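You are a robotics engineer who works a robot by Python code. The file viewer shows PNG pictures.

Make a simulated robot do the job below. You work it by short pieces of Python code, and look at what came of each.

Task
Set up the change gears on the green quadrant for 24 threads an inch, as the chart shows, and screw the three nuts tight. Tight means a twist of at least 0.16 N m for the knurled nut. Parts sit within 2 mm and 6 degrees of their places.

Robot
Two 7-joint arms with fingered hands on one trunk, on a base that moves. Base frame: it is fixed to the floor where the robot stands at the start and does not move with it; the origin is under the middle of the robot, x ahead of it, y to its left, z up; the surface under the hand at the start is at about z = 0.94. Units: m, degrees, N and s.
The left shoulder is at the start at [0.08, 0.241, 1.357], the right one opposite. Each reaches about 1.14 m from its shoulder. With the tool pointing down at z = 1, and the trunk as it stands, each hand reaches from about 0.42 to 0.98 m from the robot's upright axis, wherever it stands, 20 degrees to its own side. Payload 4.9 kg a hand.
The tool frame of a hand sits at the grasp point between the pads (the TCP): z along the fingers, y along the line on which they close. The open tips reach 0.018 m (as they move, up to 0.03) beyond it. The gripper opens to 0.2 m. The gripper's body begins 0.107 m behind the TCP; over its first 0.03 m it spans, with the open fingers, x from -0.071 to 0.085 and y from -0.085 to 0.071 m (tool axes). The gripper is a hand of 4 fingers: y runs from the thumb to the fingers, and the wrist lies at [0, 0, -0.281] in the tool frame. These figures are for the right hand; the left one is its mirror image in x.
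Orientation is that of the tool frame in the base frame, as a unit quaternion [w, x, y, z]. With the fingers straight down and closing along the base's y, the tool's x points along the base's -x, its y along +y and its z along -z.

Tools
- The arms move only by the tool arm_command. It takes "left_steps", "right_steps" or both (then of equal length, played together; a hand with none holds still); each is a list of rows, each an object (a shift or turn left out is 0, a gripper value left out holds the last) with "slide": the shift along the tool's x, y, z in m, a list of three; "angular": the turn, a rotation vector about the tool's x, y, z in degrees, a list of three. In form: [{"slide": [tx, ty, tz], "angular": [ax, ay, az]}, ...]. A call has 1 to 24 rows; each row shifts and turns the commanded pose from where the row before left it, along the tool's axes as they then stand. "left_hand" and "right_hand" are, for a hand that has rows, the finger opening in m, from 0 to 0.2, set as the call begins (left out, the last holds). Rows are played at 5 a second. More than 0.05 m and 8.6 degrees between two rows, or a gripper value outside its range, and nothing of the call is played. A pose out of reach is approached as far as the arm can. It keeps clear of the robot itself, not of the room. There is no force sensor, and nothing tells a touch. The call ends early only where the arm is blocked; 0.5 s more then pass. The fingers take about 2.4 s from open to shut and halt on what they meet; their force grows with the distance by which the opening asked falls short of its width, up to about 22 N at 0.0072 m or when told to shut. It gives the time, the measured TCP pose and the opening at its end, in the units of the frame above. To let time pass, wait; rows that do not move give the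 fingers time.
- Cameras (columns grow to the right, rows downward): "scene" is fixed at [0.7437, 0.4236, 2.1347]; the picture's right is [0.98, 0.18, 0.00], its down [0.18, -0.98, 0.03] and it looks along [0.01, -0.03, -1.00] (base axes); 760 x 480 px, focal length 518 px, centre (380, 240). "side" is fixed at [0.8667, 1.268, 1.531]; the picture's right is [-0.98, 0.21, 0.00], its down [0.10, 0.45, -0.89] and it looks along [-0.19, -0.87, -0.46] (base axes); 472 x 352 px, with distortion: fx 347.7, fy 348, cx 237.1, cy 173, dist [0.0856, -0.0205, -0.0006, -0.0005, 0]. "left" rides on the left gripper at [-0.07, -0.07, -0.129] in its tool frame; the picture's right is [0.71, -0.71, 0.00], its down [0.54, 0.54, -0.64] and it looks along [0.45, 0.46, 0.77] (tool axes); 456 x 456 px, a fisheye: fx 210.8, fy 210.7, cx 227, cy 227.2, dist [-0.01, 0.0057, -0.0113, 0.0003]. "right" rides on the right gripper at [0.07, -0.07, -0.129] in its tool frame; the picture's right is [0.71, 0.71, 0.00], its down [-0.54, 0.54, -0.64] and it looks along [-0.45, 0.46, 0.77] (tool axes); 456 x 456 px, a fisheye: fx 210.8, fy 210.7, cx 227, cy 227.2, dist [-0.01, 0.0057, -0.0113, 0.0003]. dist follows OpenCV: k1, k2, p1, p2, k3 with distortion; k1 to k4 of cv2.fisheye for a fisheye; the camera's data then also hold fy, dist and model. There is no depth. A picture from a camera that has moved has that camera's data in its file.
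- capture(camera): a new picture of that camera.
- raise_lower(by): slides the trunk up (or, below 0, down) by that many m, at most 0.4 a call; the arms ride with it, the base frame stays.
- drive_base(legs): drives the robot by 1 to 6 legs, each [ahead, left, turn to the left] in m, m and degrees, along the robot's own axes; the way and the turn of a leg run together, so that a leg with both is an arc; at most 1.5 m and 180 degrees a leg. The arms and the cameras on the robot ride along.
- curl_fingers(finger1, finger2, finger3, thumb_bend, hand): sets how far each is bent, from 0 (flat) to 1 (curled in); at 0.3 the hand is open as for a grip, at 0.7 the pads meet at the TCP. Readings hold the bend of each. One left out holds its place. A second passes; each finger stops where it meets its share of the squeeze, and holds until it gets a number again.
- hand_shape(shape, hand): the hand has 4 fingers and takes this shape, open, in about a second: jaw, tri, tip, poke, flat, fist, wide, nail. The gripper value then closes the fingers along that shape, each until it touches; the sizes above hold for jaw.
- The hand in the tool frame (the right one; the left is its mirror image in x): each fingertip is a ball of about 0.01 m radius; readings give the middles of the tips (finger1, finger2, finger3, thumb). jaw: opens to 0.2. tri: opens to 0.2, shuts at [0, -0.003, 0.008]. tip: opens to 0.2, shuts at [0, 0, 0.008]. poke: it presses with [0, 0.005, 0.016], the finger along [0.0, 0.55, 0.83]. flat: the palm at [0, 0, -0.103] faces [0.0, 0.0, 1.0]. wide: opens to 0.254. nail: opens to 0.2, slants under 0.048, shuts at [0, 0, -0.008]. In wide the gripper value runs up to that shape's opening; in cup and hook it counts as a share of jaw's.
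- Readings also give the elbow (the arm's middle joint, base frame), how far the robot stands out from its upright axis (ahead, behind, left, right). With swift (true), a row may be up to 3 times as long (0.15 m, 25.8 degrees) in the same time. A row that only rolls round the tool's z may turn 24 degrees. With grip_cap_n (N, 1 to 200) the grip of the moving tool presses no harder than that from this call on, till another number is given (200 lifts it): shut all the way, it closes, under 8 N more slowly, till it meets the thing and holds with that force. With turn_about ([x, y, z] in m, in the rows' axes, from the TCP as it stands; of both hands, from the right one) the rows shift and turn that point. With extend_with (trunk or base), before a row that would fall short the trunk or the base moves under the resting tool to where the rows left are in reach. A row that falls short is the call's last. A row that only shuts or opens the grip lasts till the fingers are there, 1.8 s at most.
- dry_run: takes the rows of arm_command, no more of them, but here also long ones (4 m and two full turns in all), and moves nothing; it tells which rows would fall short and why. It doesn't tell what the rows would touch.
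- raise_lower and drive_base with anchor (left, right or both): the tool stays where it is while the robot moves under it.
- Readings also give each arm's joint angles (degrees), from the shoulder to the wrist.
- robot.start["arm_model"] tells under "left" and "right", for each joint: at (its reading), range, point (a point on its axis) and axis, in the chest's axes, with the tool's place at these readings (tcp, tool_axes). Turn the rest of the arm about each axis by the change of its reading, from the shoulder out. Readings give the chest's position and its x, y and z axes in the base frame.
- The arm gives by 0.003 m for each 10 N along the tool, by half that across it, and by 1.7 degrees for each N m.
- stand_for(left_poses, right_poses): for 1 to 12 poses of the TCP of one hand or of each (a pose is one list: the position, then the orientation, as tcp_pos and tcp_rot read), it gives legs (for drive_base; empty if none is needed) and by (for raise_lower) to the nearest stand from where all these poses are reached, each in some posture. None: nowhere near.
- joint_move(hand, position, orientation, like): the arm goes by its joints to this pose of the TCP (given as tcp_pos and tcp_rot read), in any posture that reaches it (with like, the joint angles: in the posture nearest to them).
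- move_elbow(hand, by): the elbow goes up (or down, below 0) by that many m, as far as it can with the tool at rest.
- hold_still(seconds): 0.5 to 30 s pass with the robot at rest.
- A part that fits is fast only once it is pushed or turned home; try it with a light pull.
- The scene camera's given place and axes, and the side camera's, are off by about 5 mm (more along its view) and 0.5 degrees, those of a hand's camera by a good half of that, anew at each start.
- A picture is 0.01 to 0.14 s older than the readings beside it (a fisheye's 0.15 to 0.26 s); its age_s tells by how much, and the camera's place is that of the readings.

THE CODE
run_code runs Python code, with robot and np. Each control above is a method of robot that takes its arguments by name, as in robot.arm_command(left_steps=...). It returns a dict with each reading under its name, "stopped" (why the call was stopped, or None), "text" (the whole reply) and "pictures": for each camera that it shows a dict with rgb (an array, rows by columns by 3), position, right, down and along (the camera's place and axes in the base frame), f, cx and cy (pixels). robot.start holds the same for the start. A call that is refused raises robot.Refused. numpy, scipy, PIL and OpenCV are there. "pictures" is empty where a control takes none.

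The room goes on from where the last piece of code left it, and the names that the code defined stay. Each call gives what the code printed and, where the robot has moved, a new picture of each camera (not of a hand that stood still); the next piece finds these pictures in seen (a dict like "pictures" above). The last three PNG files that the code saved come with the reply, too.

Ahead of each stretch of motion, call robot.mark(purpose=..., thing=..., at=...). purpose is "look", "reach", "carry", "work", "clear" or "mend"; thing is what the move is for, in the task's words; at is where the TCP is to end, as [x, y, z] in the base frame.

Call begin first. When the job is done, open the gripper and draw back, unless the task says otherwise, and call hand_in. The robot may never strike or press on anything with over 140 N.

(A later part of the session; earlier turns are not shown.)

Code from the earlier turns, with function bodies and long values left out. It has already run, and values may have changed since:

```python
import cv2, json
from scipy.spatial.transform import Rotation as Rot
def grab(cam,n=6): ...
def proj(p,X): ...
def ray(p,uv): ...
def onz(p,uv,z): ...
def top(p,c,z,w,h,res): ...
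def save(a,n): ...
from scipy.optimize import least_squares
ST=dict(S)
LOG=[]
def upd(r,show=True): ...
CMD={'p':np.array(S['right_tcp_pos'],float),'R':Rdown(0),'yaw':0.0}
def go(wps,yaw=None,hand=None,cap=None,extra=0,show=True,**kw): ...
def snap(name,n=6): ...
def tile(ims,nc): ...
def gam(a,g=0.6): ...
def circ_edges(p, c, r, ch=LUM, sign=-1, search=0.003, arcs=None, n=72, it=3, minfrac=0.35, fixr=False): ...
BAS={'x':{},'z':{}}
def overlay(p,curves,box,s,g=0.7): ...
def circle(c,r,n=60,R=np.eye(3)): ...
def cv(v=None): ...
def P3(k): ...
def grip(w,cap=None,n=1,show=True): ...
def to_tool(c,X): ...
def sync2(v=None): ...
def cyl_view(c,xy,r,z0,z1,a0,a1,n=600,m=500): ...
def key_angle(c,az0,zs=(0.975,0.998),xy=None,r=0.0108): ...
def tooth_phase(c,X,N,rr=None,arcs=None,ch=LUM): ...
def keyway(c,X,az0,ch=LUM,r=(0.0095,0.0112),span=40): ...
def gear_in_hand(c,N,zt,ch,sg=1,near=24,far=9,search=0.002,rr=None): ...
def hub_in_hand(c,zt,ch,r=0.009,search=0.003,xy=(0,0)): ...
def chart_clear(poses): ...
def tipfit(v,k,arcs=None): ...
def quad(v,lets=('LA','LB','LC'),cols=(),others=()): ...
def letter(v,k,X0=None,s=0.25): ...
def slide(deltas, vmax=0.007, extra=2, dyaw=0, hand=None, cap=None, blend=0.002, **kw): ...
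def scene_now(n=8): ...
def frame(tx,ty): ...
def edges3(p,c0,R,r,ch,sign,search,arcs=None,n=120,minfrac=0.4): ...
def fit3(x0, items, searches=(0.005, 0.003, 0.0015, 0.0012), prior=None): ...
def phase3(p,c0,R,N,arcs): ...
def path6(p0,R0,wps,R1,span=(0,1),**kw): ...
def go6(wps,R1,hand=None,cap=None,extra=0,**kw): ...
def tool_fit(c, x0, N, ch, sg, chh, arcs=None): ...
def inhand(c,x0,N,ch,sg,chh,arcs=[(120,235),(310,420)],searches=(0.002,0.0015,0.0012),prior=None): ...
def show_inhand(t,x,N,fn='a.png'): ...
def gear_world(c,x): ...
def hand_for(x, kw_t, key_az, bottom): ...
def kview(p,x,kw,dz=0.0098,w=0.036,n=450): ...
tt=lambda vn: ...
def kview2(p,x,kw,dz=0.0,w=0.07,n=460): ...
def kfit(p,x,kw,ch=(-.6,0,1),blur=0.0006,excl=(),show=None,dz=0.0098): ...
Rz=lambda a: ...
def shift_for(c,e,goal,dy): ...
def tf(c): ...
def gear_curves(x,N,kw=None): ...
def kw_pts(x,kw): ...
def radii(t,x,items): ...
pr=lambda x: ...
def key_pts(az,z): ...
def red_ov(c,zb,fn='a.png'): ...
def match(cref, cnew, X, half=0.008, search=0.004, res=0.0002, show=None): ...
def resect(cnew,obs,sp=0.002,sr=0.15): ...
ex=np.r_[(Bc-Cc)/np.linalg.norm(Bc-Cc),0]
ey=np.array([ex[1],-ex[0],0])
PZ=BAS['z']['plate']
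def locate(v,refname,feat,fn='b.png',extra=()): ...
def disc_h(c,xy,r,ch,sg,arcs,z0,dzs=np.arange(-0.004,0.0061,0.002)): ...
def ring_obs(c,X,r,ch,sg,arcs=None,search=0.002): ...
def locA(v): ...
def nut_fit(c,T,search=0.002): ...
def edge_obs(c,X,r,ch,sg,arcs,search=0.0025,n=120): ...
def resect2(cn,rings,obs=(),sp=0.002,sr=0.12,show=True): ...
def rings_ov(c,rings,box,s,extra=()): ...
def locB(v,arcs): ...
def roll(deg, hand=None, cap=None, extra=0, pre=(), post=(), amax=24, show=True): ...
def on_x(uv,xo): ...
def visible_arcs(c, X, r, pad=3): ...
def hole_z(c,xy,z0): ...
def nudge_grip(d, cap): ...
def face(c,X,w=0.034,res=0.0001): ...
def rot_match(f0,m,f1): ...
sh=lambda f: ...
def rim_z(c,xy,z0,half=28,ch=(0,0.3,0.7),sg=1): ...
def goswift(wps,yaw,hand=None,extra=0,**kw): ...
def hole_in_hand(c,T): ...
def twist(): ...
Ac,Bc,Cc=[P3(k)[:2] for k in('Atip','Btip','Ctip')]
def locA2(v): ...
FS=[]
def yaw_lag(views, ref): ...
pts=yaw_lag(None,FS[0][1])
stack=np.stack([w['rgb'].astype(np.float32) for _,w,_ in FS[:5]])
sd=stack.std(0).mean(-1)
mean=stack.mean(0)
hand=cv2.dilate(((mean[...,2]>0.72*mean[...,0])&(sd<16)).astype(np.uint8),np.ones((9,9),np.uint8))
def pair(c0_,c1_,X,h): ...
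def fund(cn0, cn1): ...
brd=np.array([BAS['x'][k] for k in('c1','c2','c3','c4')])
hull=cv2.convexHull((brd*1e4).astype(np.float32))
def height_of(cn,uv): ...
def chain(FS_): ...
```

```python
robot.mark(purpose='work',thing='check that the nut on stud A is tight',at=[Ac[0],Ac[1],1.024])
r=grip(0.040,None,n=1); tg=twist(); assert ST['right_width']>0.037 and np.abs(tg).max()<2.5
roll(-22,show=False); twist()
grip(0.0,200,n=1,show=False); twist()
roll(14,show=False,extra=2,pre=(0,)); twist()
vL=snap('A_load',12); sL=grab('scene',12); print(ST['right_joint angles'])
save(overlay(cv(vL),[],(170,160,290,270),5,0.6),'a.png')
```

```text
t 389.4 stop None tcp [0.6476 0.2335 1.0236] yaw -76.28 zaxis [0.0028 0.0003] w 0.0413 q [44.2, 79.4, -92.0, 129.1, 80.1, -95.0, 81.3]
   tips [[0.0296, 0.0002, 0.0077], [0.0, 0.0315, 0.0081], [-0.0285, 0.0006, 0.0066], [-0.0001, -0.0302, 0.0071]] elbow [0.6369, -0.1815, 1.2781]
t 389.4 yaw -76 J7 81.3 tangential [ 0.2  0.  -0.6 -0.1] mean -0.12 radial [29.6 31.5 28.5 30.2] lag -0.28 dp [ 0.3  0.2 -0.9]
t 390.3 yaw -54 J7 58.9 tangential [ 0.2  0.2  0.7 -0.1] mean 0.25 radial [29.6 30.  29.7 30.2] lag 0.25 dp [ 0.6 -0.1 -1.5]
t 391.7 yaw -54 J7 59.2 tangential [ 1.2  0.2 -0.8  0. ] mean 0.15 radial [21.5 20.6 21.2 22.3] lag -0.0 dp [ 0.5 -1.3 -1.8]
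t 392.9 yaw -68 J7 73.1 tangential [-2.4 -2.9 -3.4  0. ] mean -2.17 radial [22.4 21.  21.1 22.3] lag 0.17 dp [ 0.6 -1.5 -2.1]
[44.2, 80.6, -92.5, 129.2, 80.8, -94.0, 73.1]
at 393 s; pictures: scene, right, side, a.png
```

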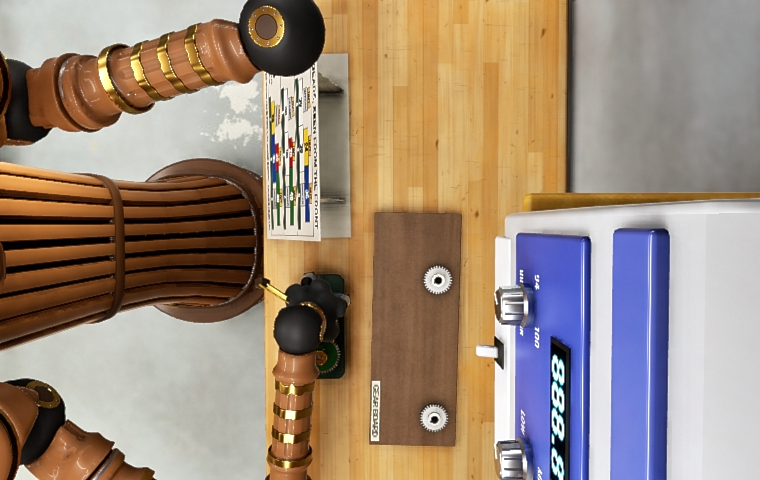

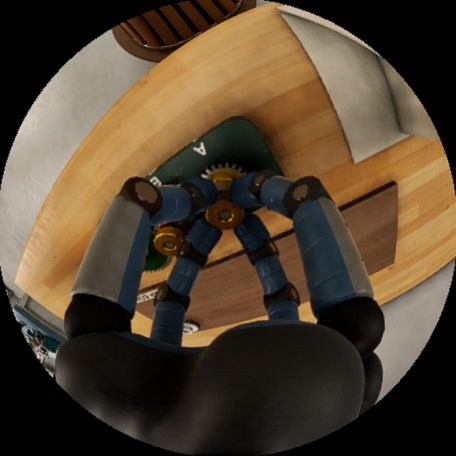

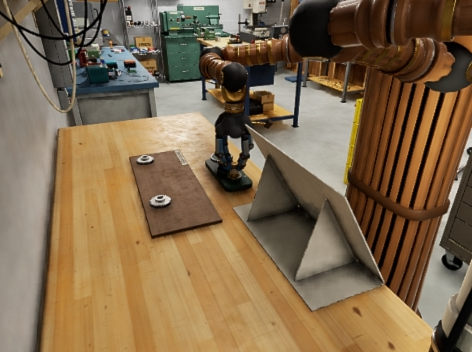

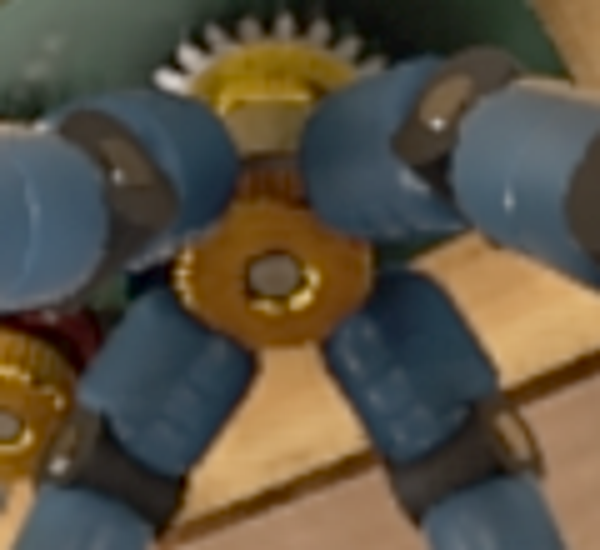

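```python
r=grip(0.042,None,n=1); twist()
r=upd(robot.arm_command(right_steps=[{'slide':[0,0,0]}]),False)
vU=snap('A_free',12)
def small_motion(v0,v1):
    c0_=cv(v0); g0=cv2.cvtColor(v0['rgb'],cv2.COLOR_RGB2GRAY); g1=cv2.cvtColor(v1['rgb'],cv2.COLOR_RGB2GRAY)
    m=np.ones((456,456),np.uint8); yy,xx=np.mgrid[:456,:456]; m[np.hypot(xx-227,yy-227)>213]=0
    cv2.fillPoly(m,[np.array([(95,165),(200,160),(255,160),(350,160),(400,330),(400,456),(45,456),(45,330)],np.int32)],0)
    P=cv2.goodFeaturesToTrack(g0,500,0.003,6,mask=m,blockSize=7); Q,st,er=cv2.calcOpticalFlowPyrLK(g0,g1,P,None,winSize=(15,15),maxLevel=1); P2,_,_=cv2.calcOpticalFlowPyrLK(g1,g0,Q,None,winSize=(15,15),maxLevel=1)
    P,Q,P2=P[:,0],Q[:,0],P2[:,0]; ok=(st[:,0]>0)&(np.linalg.norm(P-P2,axis=1)<0.1); P,Q=P[ok],Q[ok]
    d=ray(c0_,P); o=c0_['position']; X=[]
    for di in d:
        s=(0.95-o[2])/di[2] if di[2]<-0.05 else 1e3; Y=o+di*s
        if not(0.53<Y[0]<1.15 and -0.7<Y[1]<0.85): Y=o+di*(0.45 if Y[0]<0.53 and abs(Y[1]-0.25)<0.15 else 1.5)
        X.append(Y)
    X=np.array(X)
    def mk(q):
        c_=dict(c0_); R_=Rot.from_rotvec(q[3:]).as_matrix(); c_['position']=c0_['tp']+q[:3]+R_@(c0_['position']-c0_['tp'])
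        for k in('right','down','along'): c_[k]=R_@c0_[k]
        return c_
    o_=least_squares(lambda q:((proj(mk(q),X)-proj(c0_,X))-(Q-P)).ravel(),np.zeros(6),x_scale=[1e-3]*3+[3e-3]*3,loss='cauchy',f_scale=0.15)
    print(len(P),'points; TCP moved mm',np.round(o_.x[:3]*1e3,2),'turned deg',np.round(np.degrees(o_.x[3:]),3),'median res px',round(float(np.median(np.abs(o_.fun))),3))
    im=cv2.resize(v0['rgb'],None,fx=2,fy=2)
    for a,b in zip(P,Q): cv2.line(im,tuple((a*2).astype(int).tolist()),tuple((a*2+(b-a)*20).astype(int).tolist()),(255,0,0),1); cv2.circle(im,tuple((a*2).astype(int).tolist()),2,(0,255,255),-1)
    save(im,'a.png'); return o_.x
q=small_motion(vL,vU); print('twist N m',-np.degrees(q[5])/1.7)
```

```text
t 394.4 stop None tcp [0.6478 0.2337 1.0241] yaw -68.08 zaxis [0.0011 0.0017] w 0.0428 q [44.2, 80.6, -92.4, 129.2, 80.9, -94.0, 73.4]
   tips [[0.0303, -0.0009, 0.0074], [0.0002, 0.0289, 0.0086], [-0.0301, 0.0014, 0.0078], [-0.0003, -0.0312, 0.0081]] elbow [0.6385, -0.1824, 1.2879]
t 394.4 yaw -68 J7 73.4 tangential [-0.9 -0.2 -1.4 -0.3] mean -0.7 radial [30.3 28.9 30.1 31.2] lag -0.08 dp [ 0.5  0.4 -0.4]
77 points; TCP moved mm [0.25 1.06 0.83] turned deg [ 0.026 -0.069 -0.091] median res px 0.127
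twist N m 0.05376784283415017
at 395 s; pictures: scene, right, side, a.png
```

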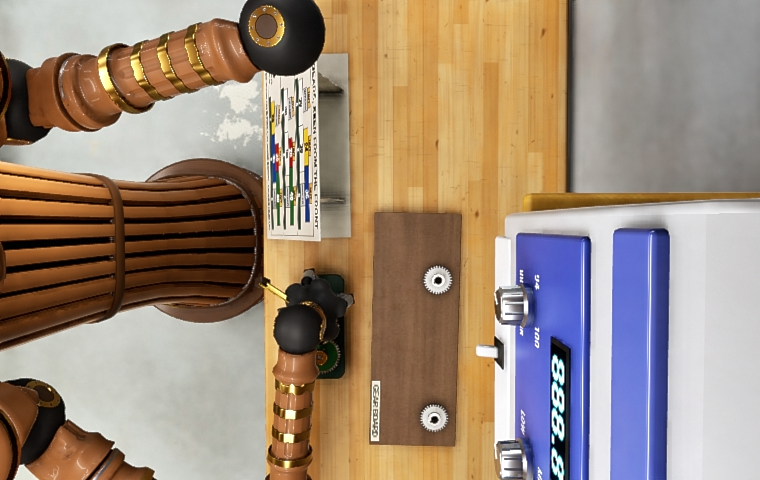

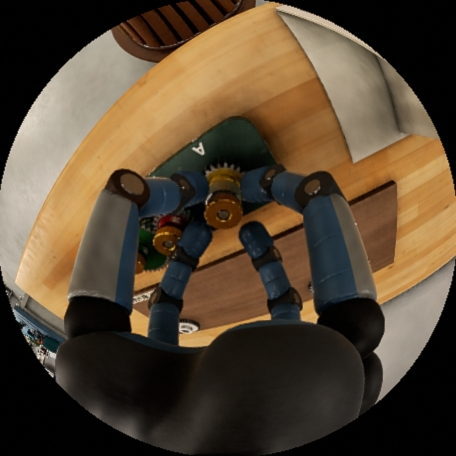

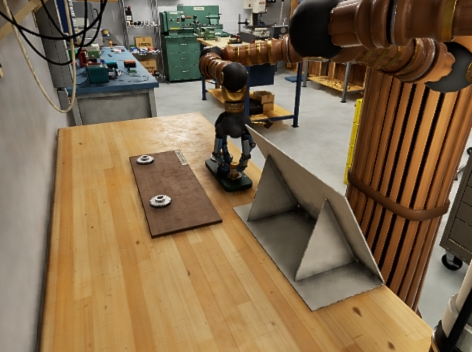

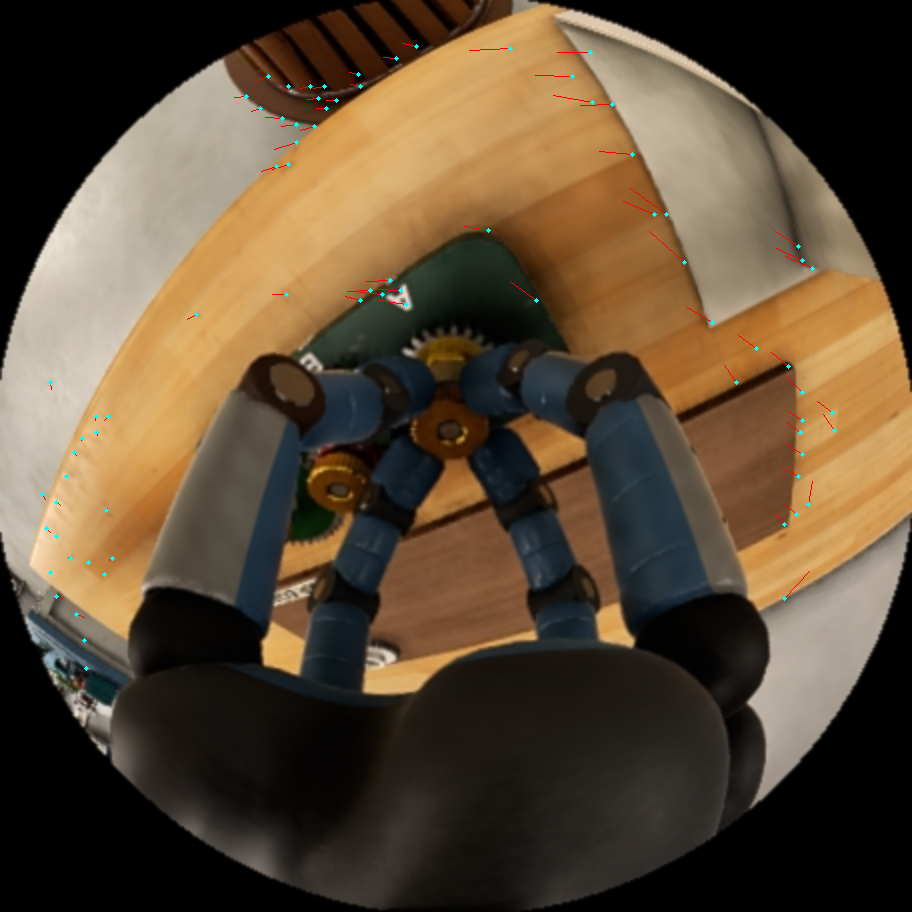

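```python
save(tile([cv2.resize(gam(w['rgb'],0.8),None,fx=1.2,fy=1.2) for _,w,_ in FS[:5]]+[cv2.resize(gam(vU['rgb'],0.8),None,fx=1.2,fy=1.2)],3),'a.png')
save(tile([gam(top(cv(w),[0.70,0.2],0.9535,0.7,0.6,0.0012),0.8) for _,w,_ in FS[:5]]+[gam(top(cv(vU),[0.70,0.2],0.9535,0.7,0.6,0.0012),0.8)],3),'b.png')
print({k:np.round(BAS['x'][k],4) for k in('c1','c2','c3','c4')})
```

```text
{'c1': array([0.7293, 0.4475]), 'c2': array([0.9262, 0.4785]), 'c3': array([ 1.0092, -0.0524]), 'c4': array([ 0.8129, -0.0824])}
at 395 s; pictures: a.png, b.png
```

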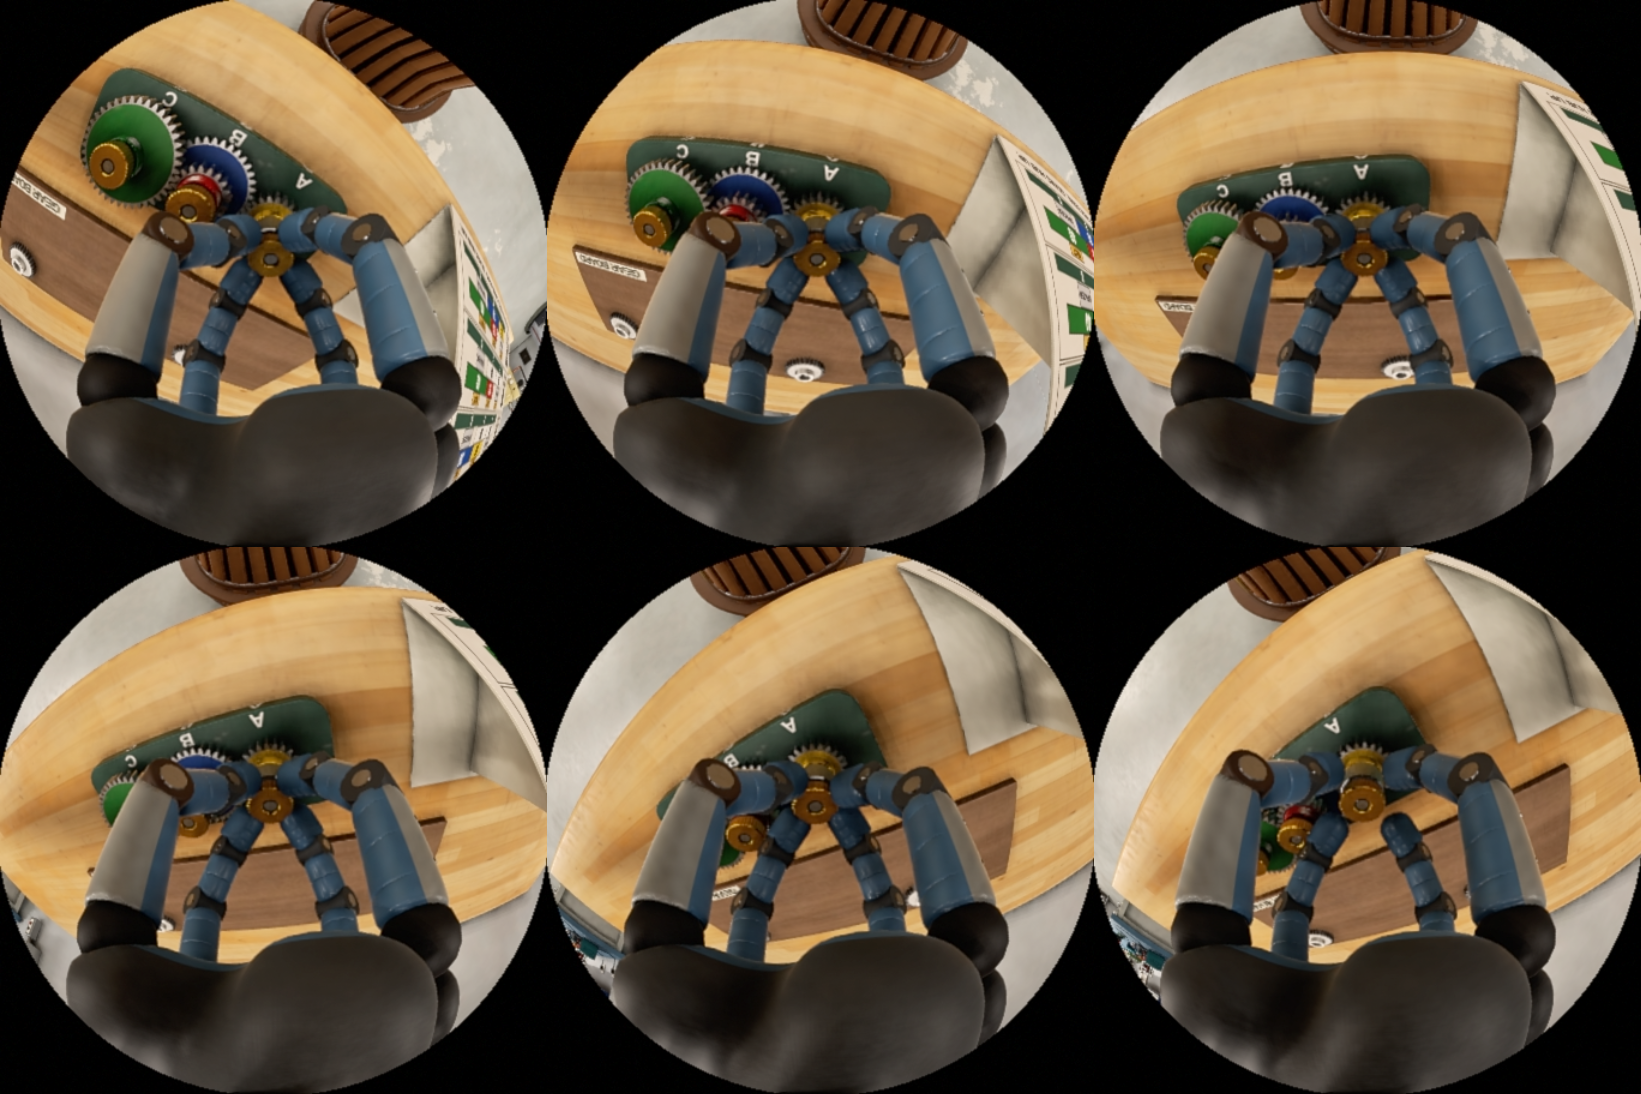

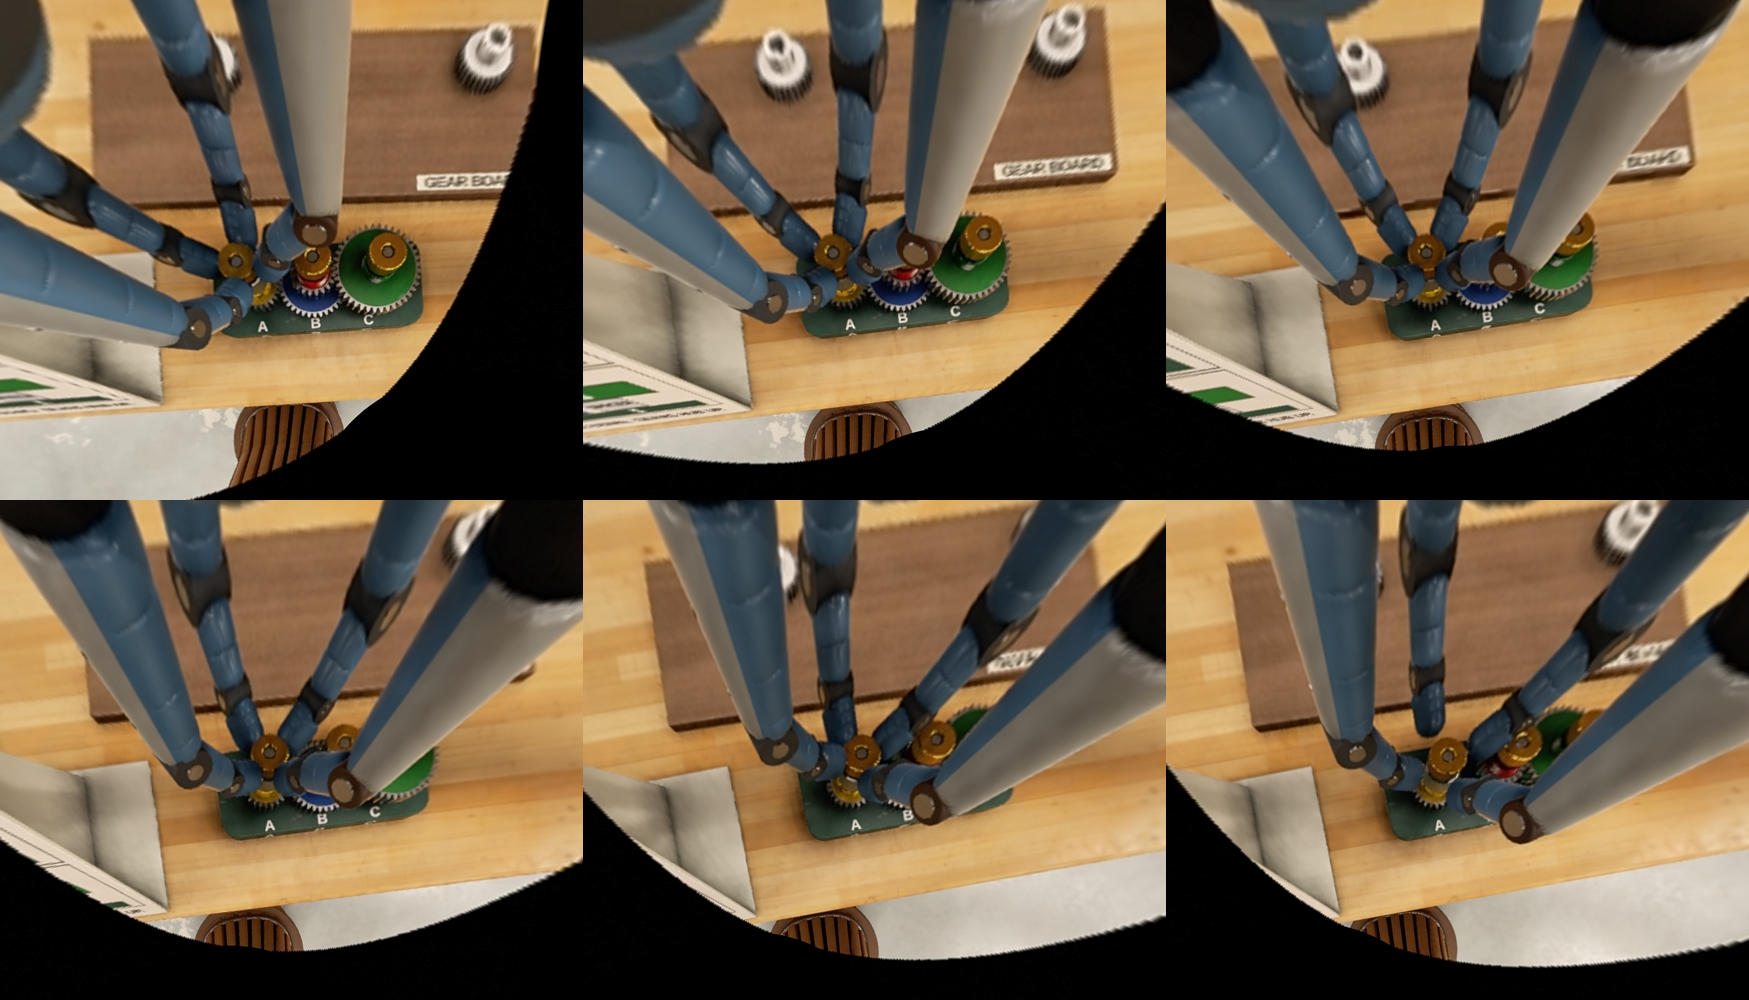

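```python
for w in(vL,vU):
    cc=cv(w); T=np.array([0,0,0.0045]); X=cc['tp']+cc['TR']@T
    a=circ_edges(cc,X,0.0043,(0,0,1),-1,search=0.002,n=36); print(w['name'],np.round(to_tool(cc,a['c'])*1e3,2),round(a['r']*1e3,2),a['n'],'tcp read',w['tcp'])
    c2,rings=None,None
for l in LOG[-16:]: print(l['time'],l['right_joint angles'],l['right_tcp_rot'],l['right_width'],l['right_bend'])
```

```text
A_load [-0.37 -0.4   4.5 ] 3.72 35 tcp read [0.6479 0.2318 1.0224]
A_free [-0.78 -1.48  4.5 ] 3.71 33 tcp read [0.6479 0.2338 1.0241]
375.9 [44.0, 79.2, -91.9, 129.2, 80.0, -95.5, 93.5] [0.003, 0.695, 0.719, 0.001] 0.0259 [0.66, 0.65, 0.65, 0.65]
380.1 [43.0, 91.8, -98.4, 129.2, 85.5, -82.3, -153.4] [-0.001, 0.985, -0.173, 0.003] 0.0419 [0.62, 0.62, 0.62, 0.61]
380.7 [43.1, 91.6, -98.6, 129.3, 85.3, -82.3, -153.2] [-0.001, 0.985, -0.174, 0.003] 0.0311 [0.64, 0.64, 0.64, 0.63]
381.4 [43.1, 91.6, -98.7, 129.3, 85.3, -82.3, -153.1] [-0.001, 0.985, -0.175, 0.001] 0.0277 [0.66, 0.65, 0.66, 0.64]
383.6 [44.0, 83.8, -94.4, 129.2, 82.1, -90.4, 11.0] [0.001, 0.045, 0.999, 0.001] 0.027 [0.66, 0.66, 0.66, 0.64]
384.3 [44.0, 82.5, -94.1, 129.1, 81.2, -91.6, 30.5] [0.002, 0.216, 0.976, -0.001] 0.0269 [0.66, 0.66, 0.66, 0.64]
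385.0 [44.1, 82.4, -93.5, 129.3, 81.5, -92.1, 45.4] [0.001, 0.339, 0.941, 0.0] 0.0269 [0.66, 0.66, 0.66, 0.64]
385.8 [44.1, 81.4, -92.9, 129.2, 81.1, -93.1, 57.0] [0.0, 0.435, 0.9, 0.001] 0.0269 [0.66, 0.66, 0.66, 0.64]
386.8 [44.1, 80.5, -92.8, 129.2, 80.4, -93.7, 68.8] [0.001, 0.525, 0.851, 0.001] 0.0269 [0.67, 0.66, 0.65, 0.64]
387.9 [44.4, 79.5, -92.1, 129.5, 80.1, -95.0, 81.3] [0.001, 0.616, 0.788, 0.002] 0.0258 [0.65, 0.74, 0.7, 0.65]
389.4 [44.2, 79.4, -92.0, 129.1, 80.1, -95.0, 81.3] [0.001, 0.618, 0.787, 0.001] 0.0413 [0.62, 0.61, 0.63, 0.62]
390.3 [44.2, 80.9, -93.0, 129.0, 80.8, -93.3, 58.9] [-0.001, 0.452, 0.892, 0.0] 0.0407 [0.62, 0.62, 0.62, 0.62]
391.7 [44.2, 80.8, -93.1, 129.0, 80.8, -93.3, 59.2] [-0.001, 0.454, 0.891, 0.001] 0.0258 [0.66, 0.66, 0.66, 0.65]
392.9 [44.2, 80.6, -92.5, 129.2, 80.8, -94.0, 73.1] [0.001, 0.558, 0.83, 0.0] 0.0261 [0.66, 0.66, 0.66, 0.65]
394.4 [44.2, 80.6, -92.4, 129.2, 80.9, -94.0, 73.4] [0.0, 0.56, 0.829, 0.001] 0.0428 [0.62, 0.62, 0.62, 0.61]
394.9 [44.1, 80.7, -92.4, 129.1, 80.9, -94.0, 73.3] [0.0, 0.559, 0.829, 0.001] 0.0427 [0.62, 0.62, 0.62, 0.61]
at 395 s; pictures: none, as the robot has not moved
```

```python
r=slide([-0.0008,-0.0013,-0.0003],extra=0,dyaw=24,amax=8.4,nmin=3)
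grip(0.0,200,n=1,show=False); 
roll(24,show=False,extra=3,pre=(0,0)); tg=twist()
vL2=snap('A_load2',12); print(ST['right_joint angles'],ST['right_fingertips'])
save(overlay(cv(vL2),[],(170,160,290,270),5,0.6),'b.png')
```

```text
t 396.4 stop None tcp [0.6462 0.2321 1.024 ] yaw -44.05 zaxis [0.0015 0.0037] w 0.0426 q [44.5, 82.1, -93.2, 129.5, 81.4, -92.3, 49.4]
   tips [[0.0303, -0.0009, 0.0074], [0.0002, 0.0312, 0.0085], [-0.0313, -0.0001, 0.0099], [-0.0003, -0.0312, 0.0081]] elbow [0.6372, -0.1892, 1.2937]
   meas-cmd mm [-0.28  0.07 -0.16] rot [ 0.21 -0.09 -0.05]
t 400.1 yaw -68 J7 72.7 tangential [-2.5 -4.4 -3.6  0.1] mean -2.6 radial [22.6 21.8 19.6 20.7] lag 0.33 dp [ 1.3 -0.4 -1.6]
[44.6, 80.5, -92.5, 129.4, 80.8, -93.9, 72.7] [[0.0226, -0.0025, 0.007], [0.0044, 0.0218, 0.0084], [-0.0196, 0.0036, 0.008], [0.0001, -0.0207, 0.0075]]
at 400 s; pictures: scene, right, side, b.png
```

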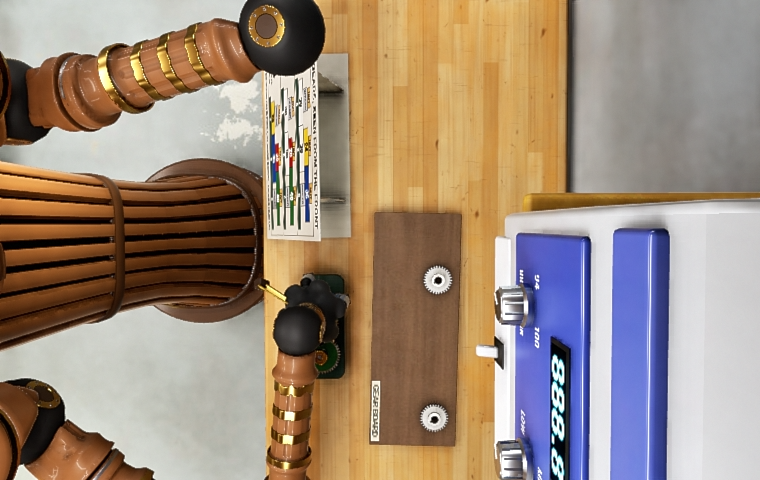

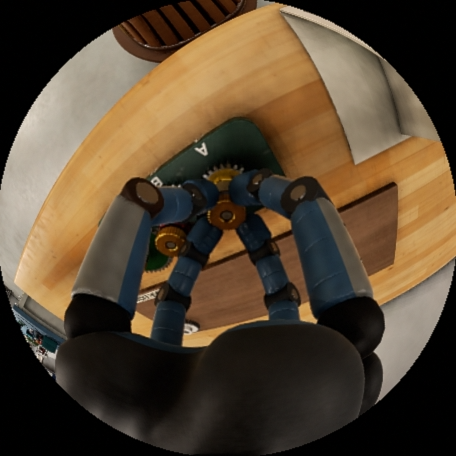

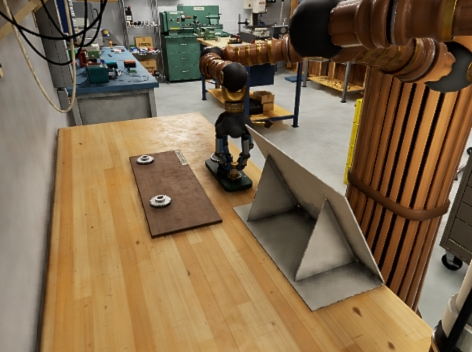

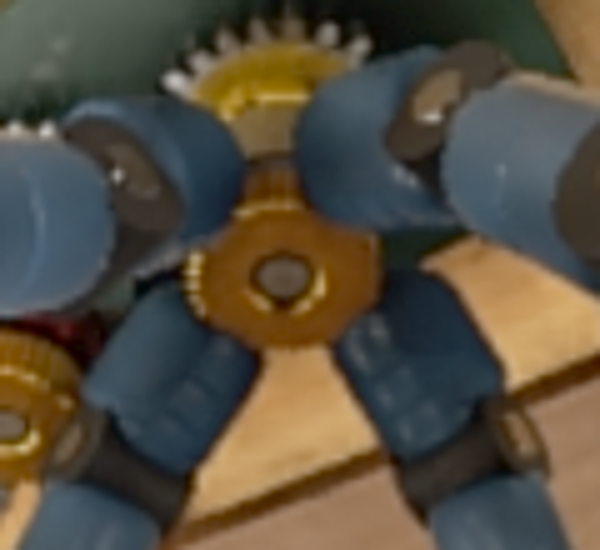

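```python
q=small_motion(vL2,vU); print('vs earlier free picture: twist N m',-np.degrees(q[5])/1.7)
r=grip(0.042,None,n=1); twist()
r=upd(robot.arm_command(right_steps=[{'slide':[0,0,0]}]),False); twist()
vU2=snap('A_free2',12)
q=small_motion(vU,vU2)
q=small_motion(vL2,vU2); print('twist N m',-np.degrees(q[5])/1.7)
```

```text
39 points; TCP moved mm [1.02 2.48 0.85] turned deg [-0.13  -0.294 -0.331] median res px 0.176
vs earlier free picture: twist N m 0.19498196407262064
t 401.6 stop None tcp [0.6484 0.2311 1.0236] yaw -68.08 zaxis [0.0011 0.0017] w 0.0415 q [44.5, 80.5, -92.4, 129.3, 80.9, -94.0, 73.2]
   tips [[0.0306, 0.0002, 0.0081], [0.0002, 0.0309, 0.0084], [-0.0297, 0.0005, 0.0078], [-0.0001, -0.0297, 0.0078]] elbow [0.6336, -0.1843, 1.2838]
t 401.6 yaw -68 J7 73.2 tangential [ 0.2 -0.2 -0.5 -0.1] mean -0.15 radial [30.6 30.9 29.7 29.7] lag -0.08 dp [ 1.9 -0.9 -0.6]
t 401.9 yaw -68 J7 73.1 tangential [ 0.2 -0.2 -0.7 -0.1] mean -0.2 radial [30.6 30.9 29.1 29.7] lag 0.02 dp [ 2.  -0.5 -0.3]
78 points; TCP moved mm [-0.42 -1.99  0.68] turned deg [0.112 0.193 0.027] median res px 0.181
67 points; TCP moved mm [0.45 0.56 1.8 ] turned deg [-0.081 -0.094 -0.347] median res px 0.192
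twist N m 0.20422321914132605
at 402 s; pictures: scene, right, side, a.png
```

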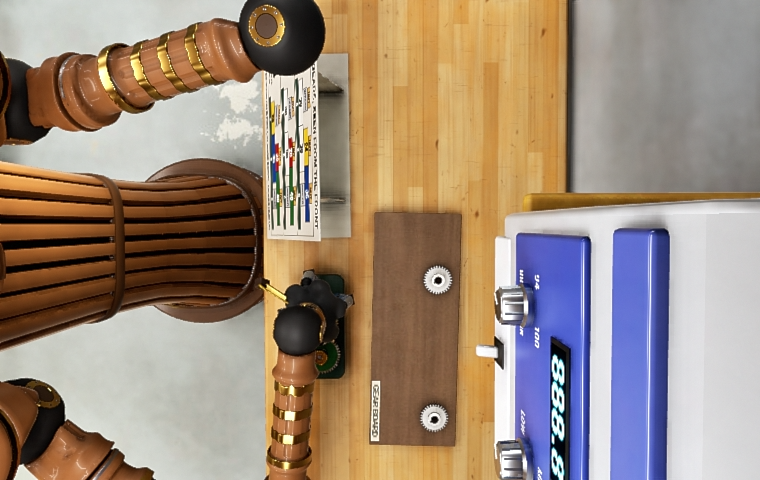

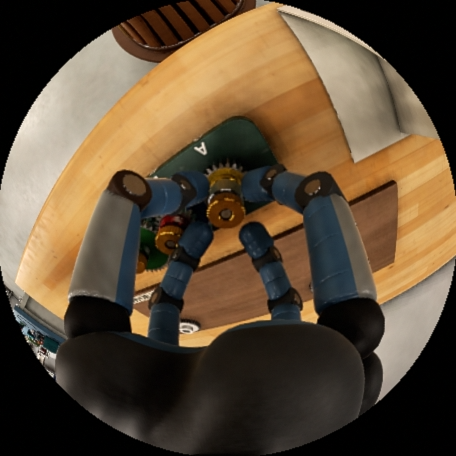

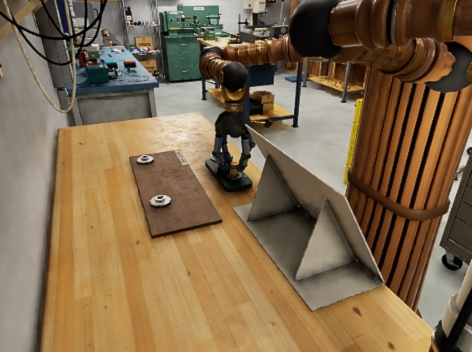

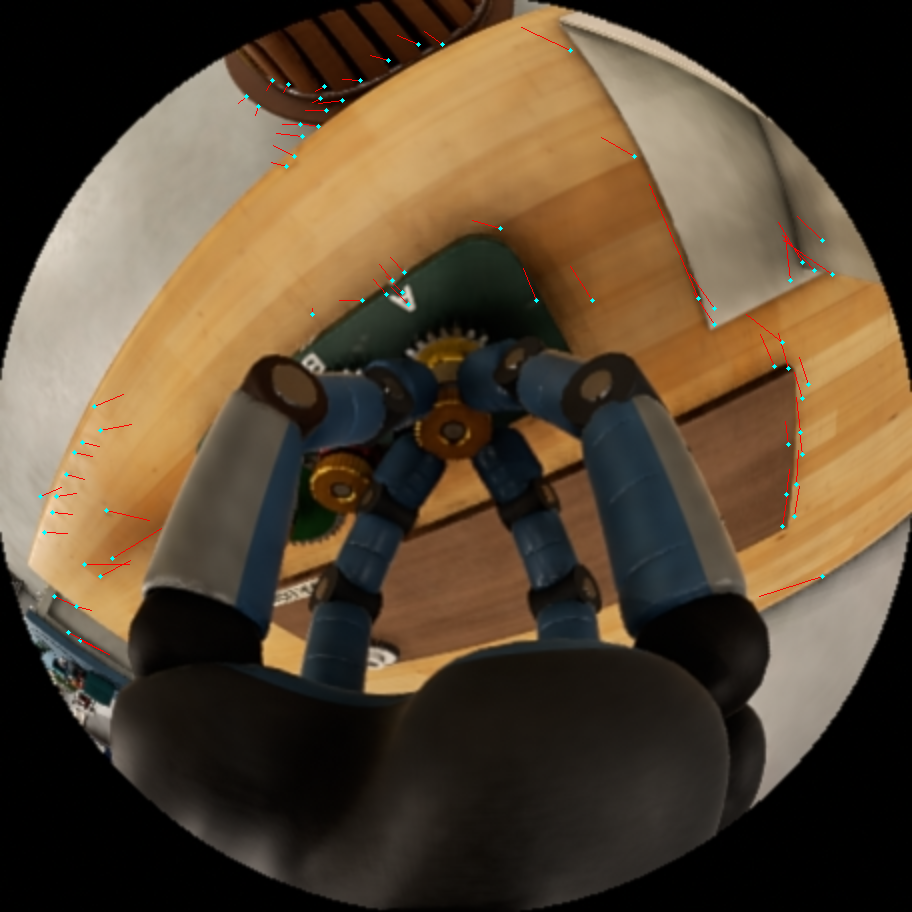

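```python
def tip_in_tool(w,zt=0.0045):
    cc=cv(w); X=cc['tp']+cc['TR']@np.array([0,0,zt]); a=circ_edges(cc,X,0.0040,(0,0,1),-1,search=0.0025,n=36); return to_tool(cc,a['c']),cc
T,cc=tip_in_tool(vU2); print(T*1e3)
e=cc['TR']@np.r_[T[:2]-[0.0003,0.0002],0]; print('hand should shift',e*1e3)
def hop(dxy,yaw):
    p=CMD['p'].copy(); q=p+np.r_[dxy,0]; up=np.array([0,0,0.027])
    return go([p+up,q+up,q],yaw,vmax=0.016,amax=7,blend=0.007,extra=1,yawspan=(0.2,0.8))
def snug(name,deg):
    grip(0.0,200,n=1,show=False); roll(deg,show=False,extra=3,pre=(0,0)); tg=twist()
    a=snap(name+'_load',12); grip(0.042,None,n=1,show=False); upd(robot.arm_command(right_steps=[{'slide':[0,0,0]}]),False); twist()
    b=snap(name+'_free',12); q=small_motion(a,b); print('twist N m',-np.degrees(q[5])/1.7); return a,b
robot.mark(purpose='reach',thing='knurled nut on stud B, to check that it is tight',at=[Bc[0],Bc[1],1.0238])
r=hop(Bc-Ac+e[:2]*0.7,-42)
v=snap('B_chk',4); T,cc=tip_in_tool(v); print(T*1e3)
assert np.linalg.norm(T[:2])<0.0028
robot.mark(purpose='work',thing='snug the knurled nut on stud B',at=[Bc[0],Bc[1],1.0238])
a,b=snug('B',27)
save(tile([overlay(cv(w),[],(170,160,290,270),4,0.6) for w in(v,a,b)],3),'b.png')
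```

```text
[ 1.16865146 -0.54738213  4.49834198]
hand should shift [-1.01827569  0.52559051 -0.00215201]
t 404.0 stop None tcp [0.6561 0.1723 1.0242] yaw -42.20 zaxis [0.0003 0.0063] w 0.0416 q [53.3, 81.0, -93.6, 131.6, 80.6, -92.8, 40.9]
   tips [[0.0296, -0.0002, 0.0081], [0.0002, 0.0309, 0.0084], [-0.0313, 0.0002, 0.0088], [-0.0001, -0.0297, 0.0078]] elbow [0.6007, -0.2405, 1.2916]
   meas-cmd mm [-1.3  -0.86  0.04] rot [ 0.36 -0.02 -0.2 ]
[ 0.89356649 -0.19972126  4.50244069]
t 407.4 yaw -69 J7 67.3 tangential [-5.8 -6.2  3.9 -0.4] mean -2.12 radial [18.6 22.4 21.  19.3] lag 0.28 dp [-1.9 -0.4 -1.4]
t 409.5 yaw -69 J7 67.6 tangential [-0.9 -0.1 -1.1 -0.5] mean -0.65 radial [30.9 31.3 30.2 31.5] lag -0.13 dp [ 0.3 -0.5  0.7]
84 points; TCP moved mm [ 1.21 -0.34  1.75] turned deg [-0.113 -0.126 -0.231] median res px 0.131
twist N m 0.13586785698518963
at 410 s; pictures: scene, right, side, a.png, b.png
```

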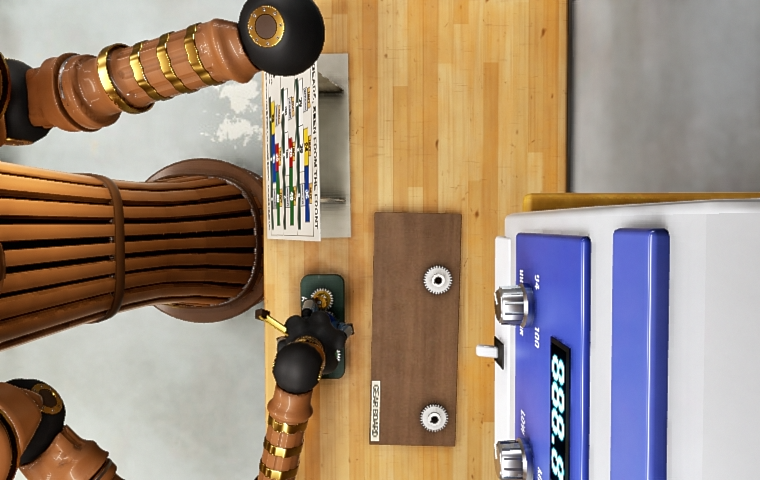

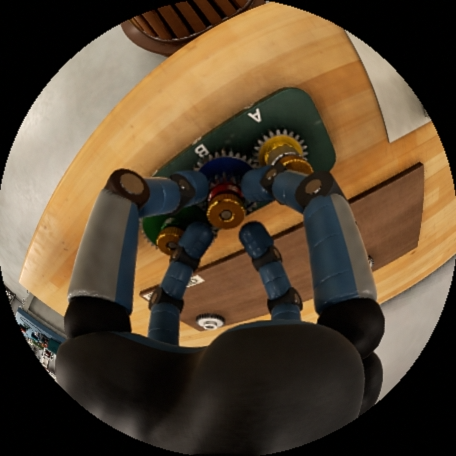

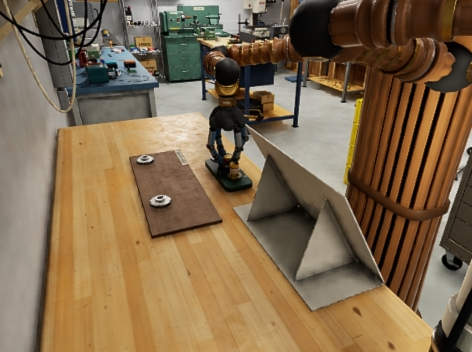

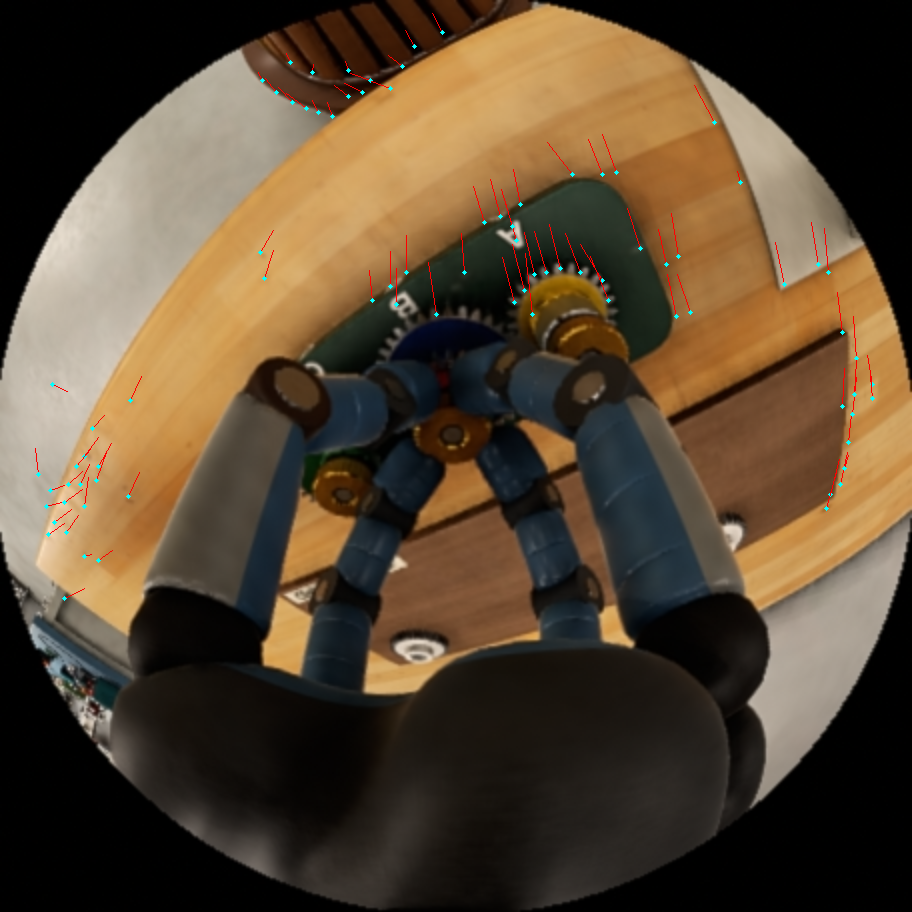

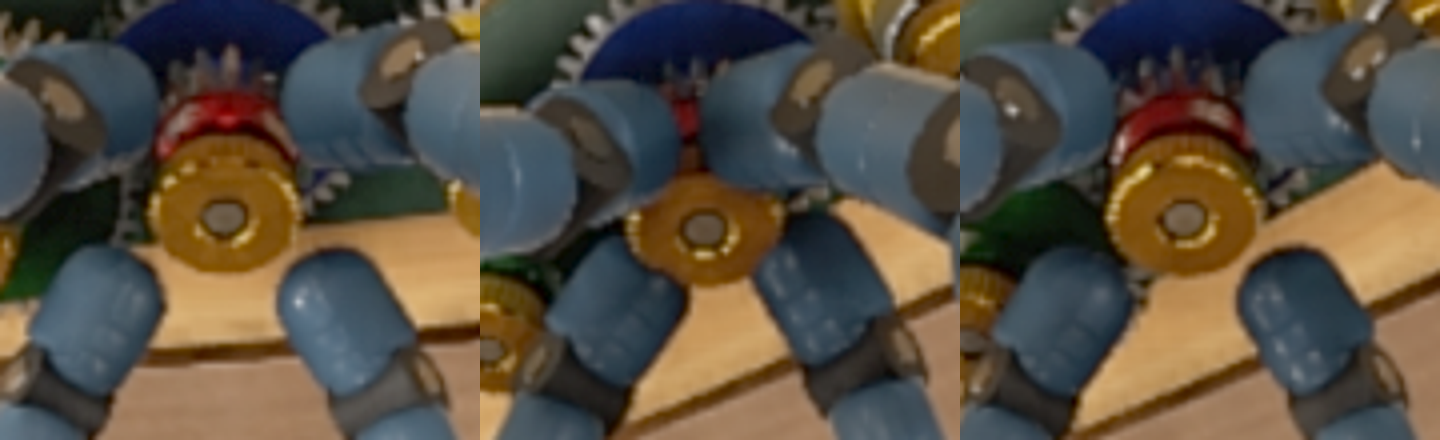

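```python
T,cc=tip_in_tool(b); e=cc['TR']@np.r_[T[:2]-[0.0003,0.0002],0]; print(T*1e3,e*1e3)
robot.mark(purpose='reach',thing='knurled nut on stud C, to check that it is tight',at=[Cc[0],Cc[1],1.0238])
r=hop(Cc-Bc+e[:2]*0.6,-44)
v=snap('C_chk',4); T,cc=tip_in_tool(v); print(T*1e3)
assert np.linalg.norm(T[:2])<0.0028
robot.mark(purpose='work',thing='snug the knurled nut on stud C',at=[Cc[0],Cc[1],1.0238])
a,b=snug('C',23)
save(tile([overlay(cv(w),[],(170,160,290,270),4,0.6) for w in(v,a,b)],3),'b.png')
```

```text
[0.68592749 0.06894796 4.50148451] [-0.26056165  0.31340419  0.00031733]
t 412.3 stop None tcp [0.6688 0.1135 1.0227] yaw -44.30 zaxis [0.003  0.0074] w 0.0436 q [61.5, 81.6, -93.6, 132.2, 81.0, -92.5, 35.4]
   tips [[0.0307, 0.0002, 0.0084], [0.0001, 0.0313, 0.008], [-0.0311, 0.0002, 0.0086], [-0.0005, -0.0315, 0.0081]] elbow [0.5605, -0.2889, 1.2916]
   meas-cmd mm [ 0.41 -0.47 -1.46] rot [ 0.43 -0.17 -0.31]
[-0.03042172  1.23863096  4.51261591]
t 415.7 yaw -67 J7 57.3 tangential [-0.7 -5.6 -2.  -0.4] mean -2.18 radial [20.1 21.3 22.4 21.9] lag 0.41 dp [ 1.2  1.  -3.1]
t 417.5 yaw -67 J7 57.6 tangential [-0.8 -0.1 -0.1 -0.2] mean -0.3 radial [29.7 31.5 31.  30.3] lag 0.0 dp [ 1.3 -0.3 -1.3]
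118 points; TCP moved mm [ 0.01 -1.5   1.01] turned deg [ 0.049  0.037 -0.301] median res px 0.085
twist N m 0.17720603859215703
at 418 s; pictures: scene, right, side, a.png, b.png
```

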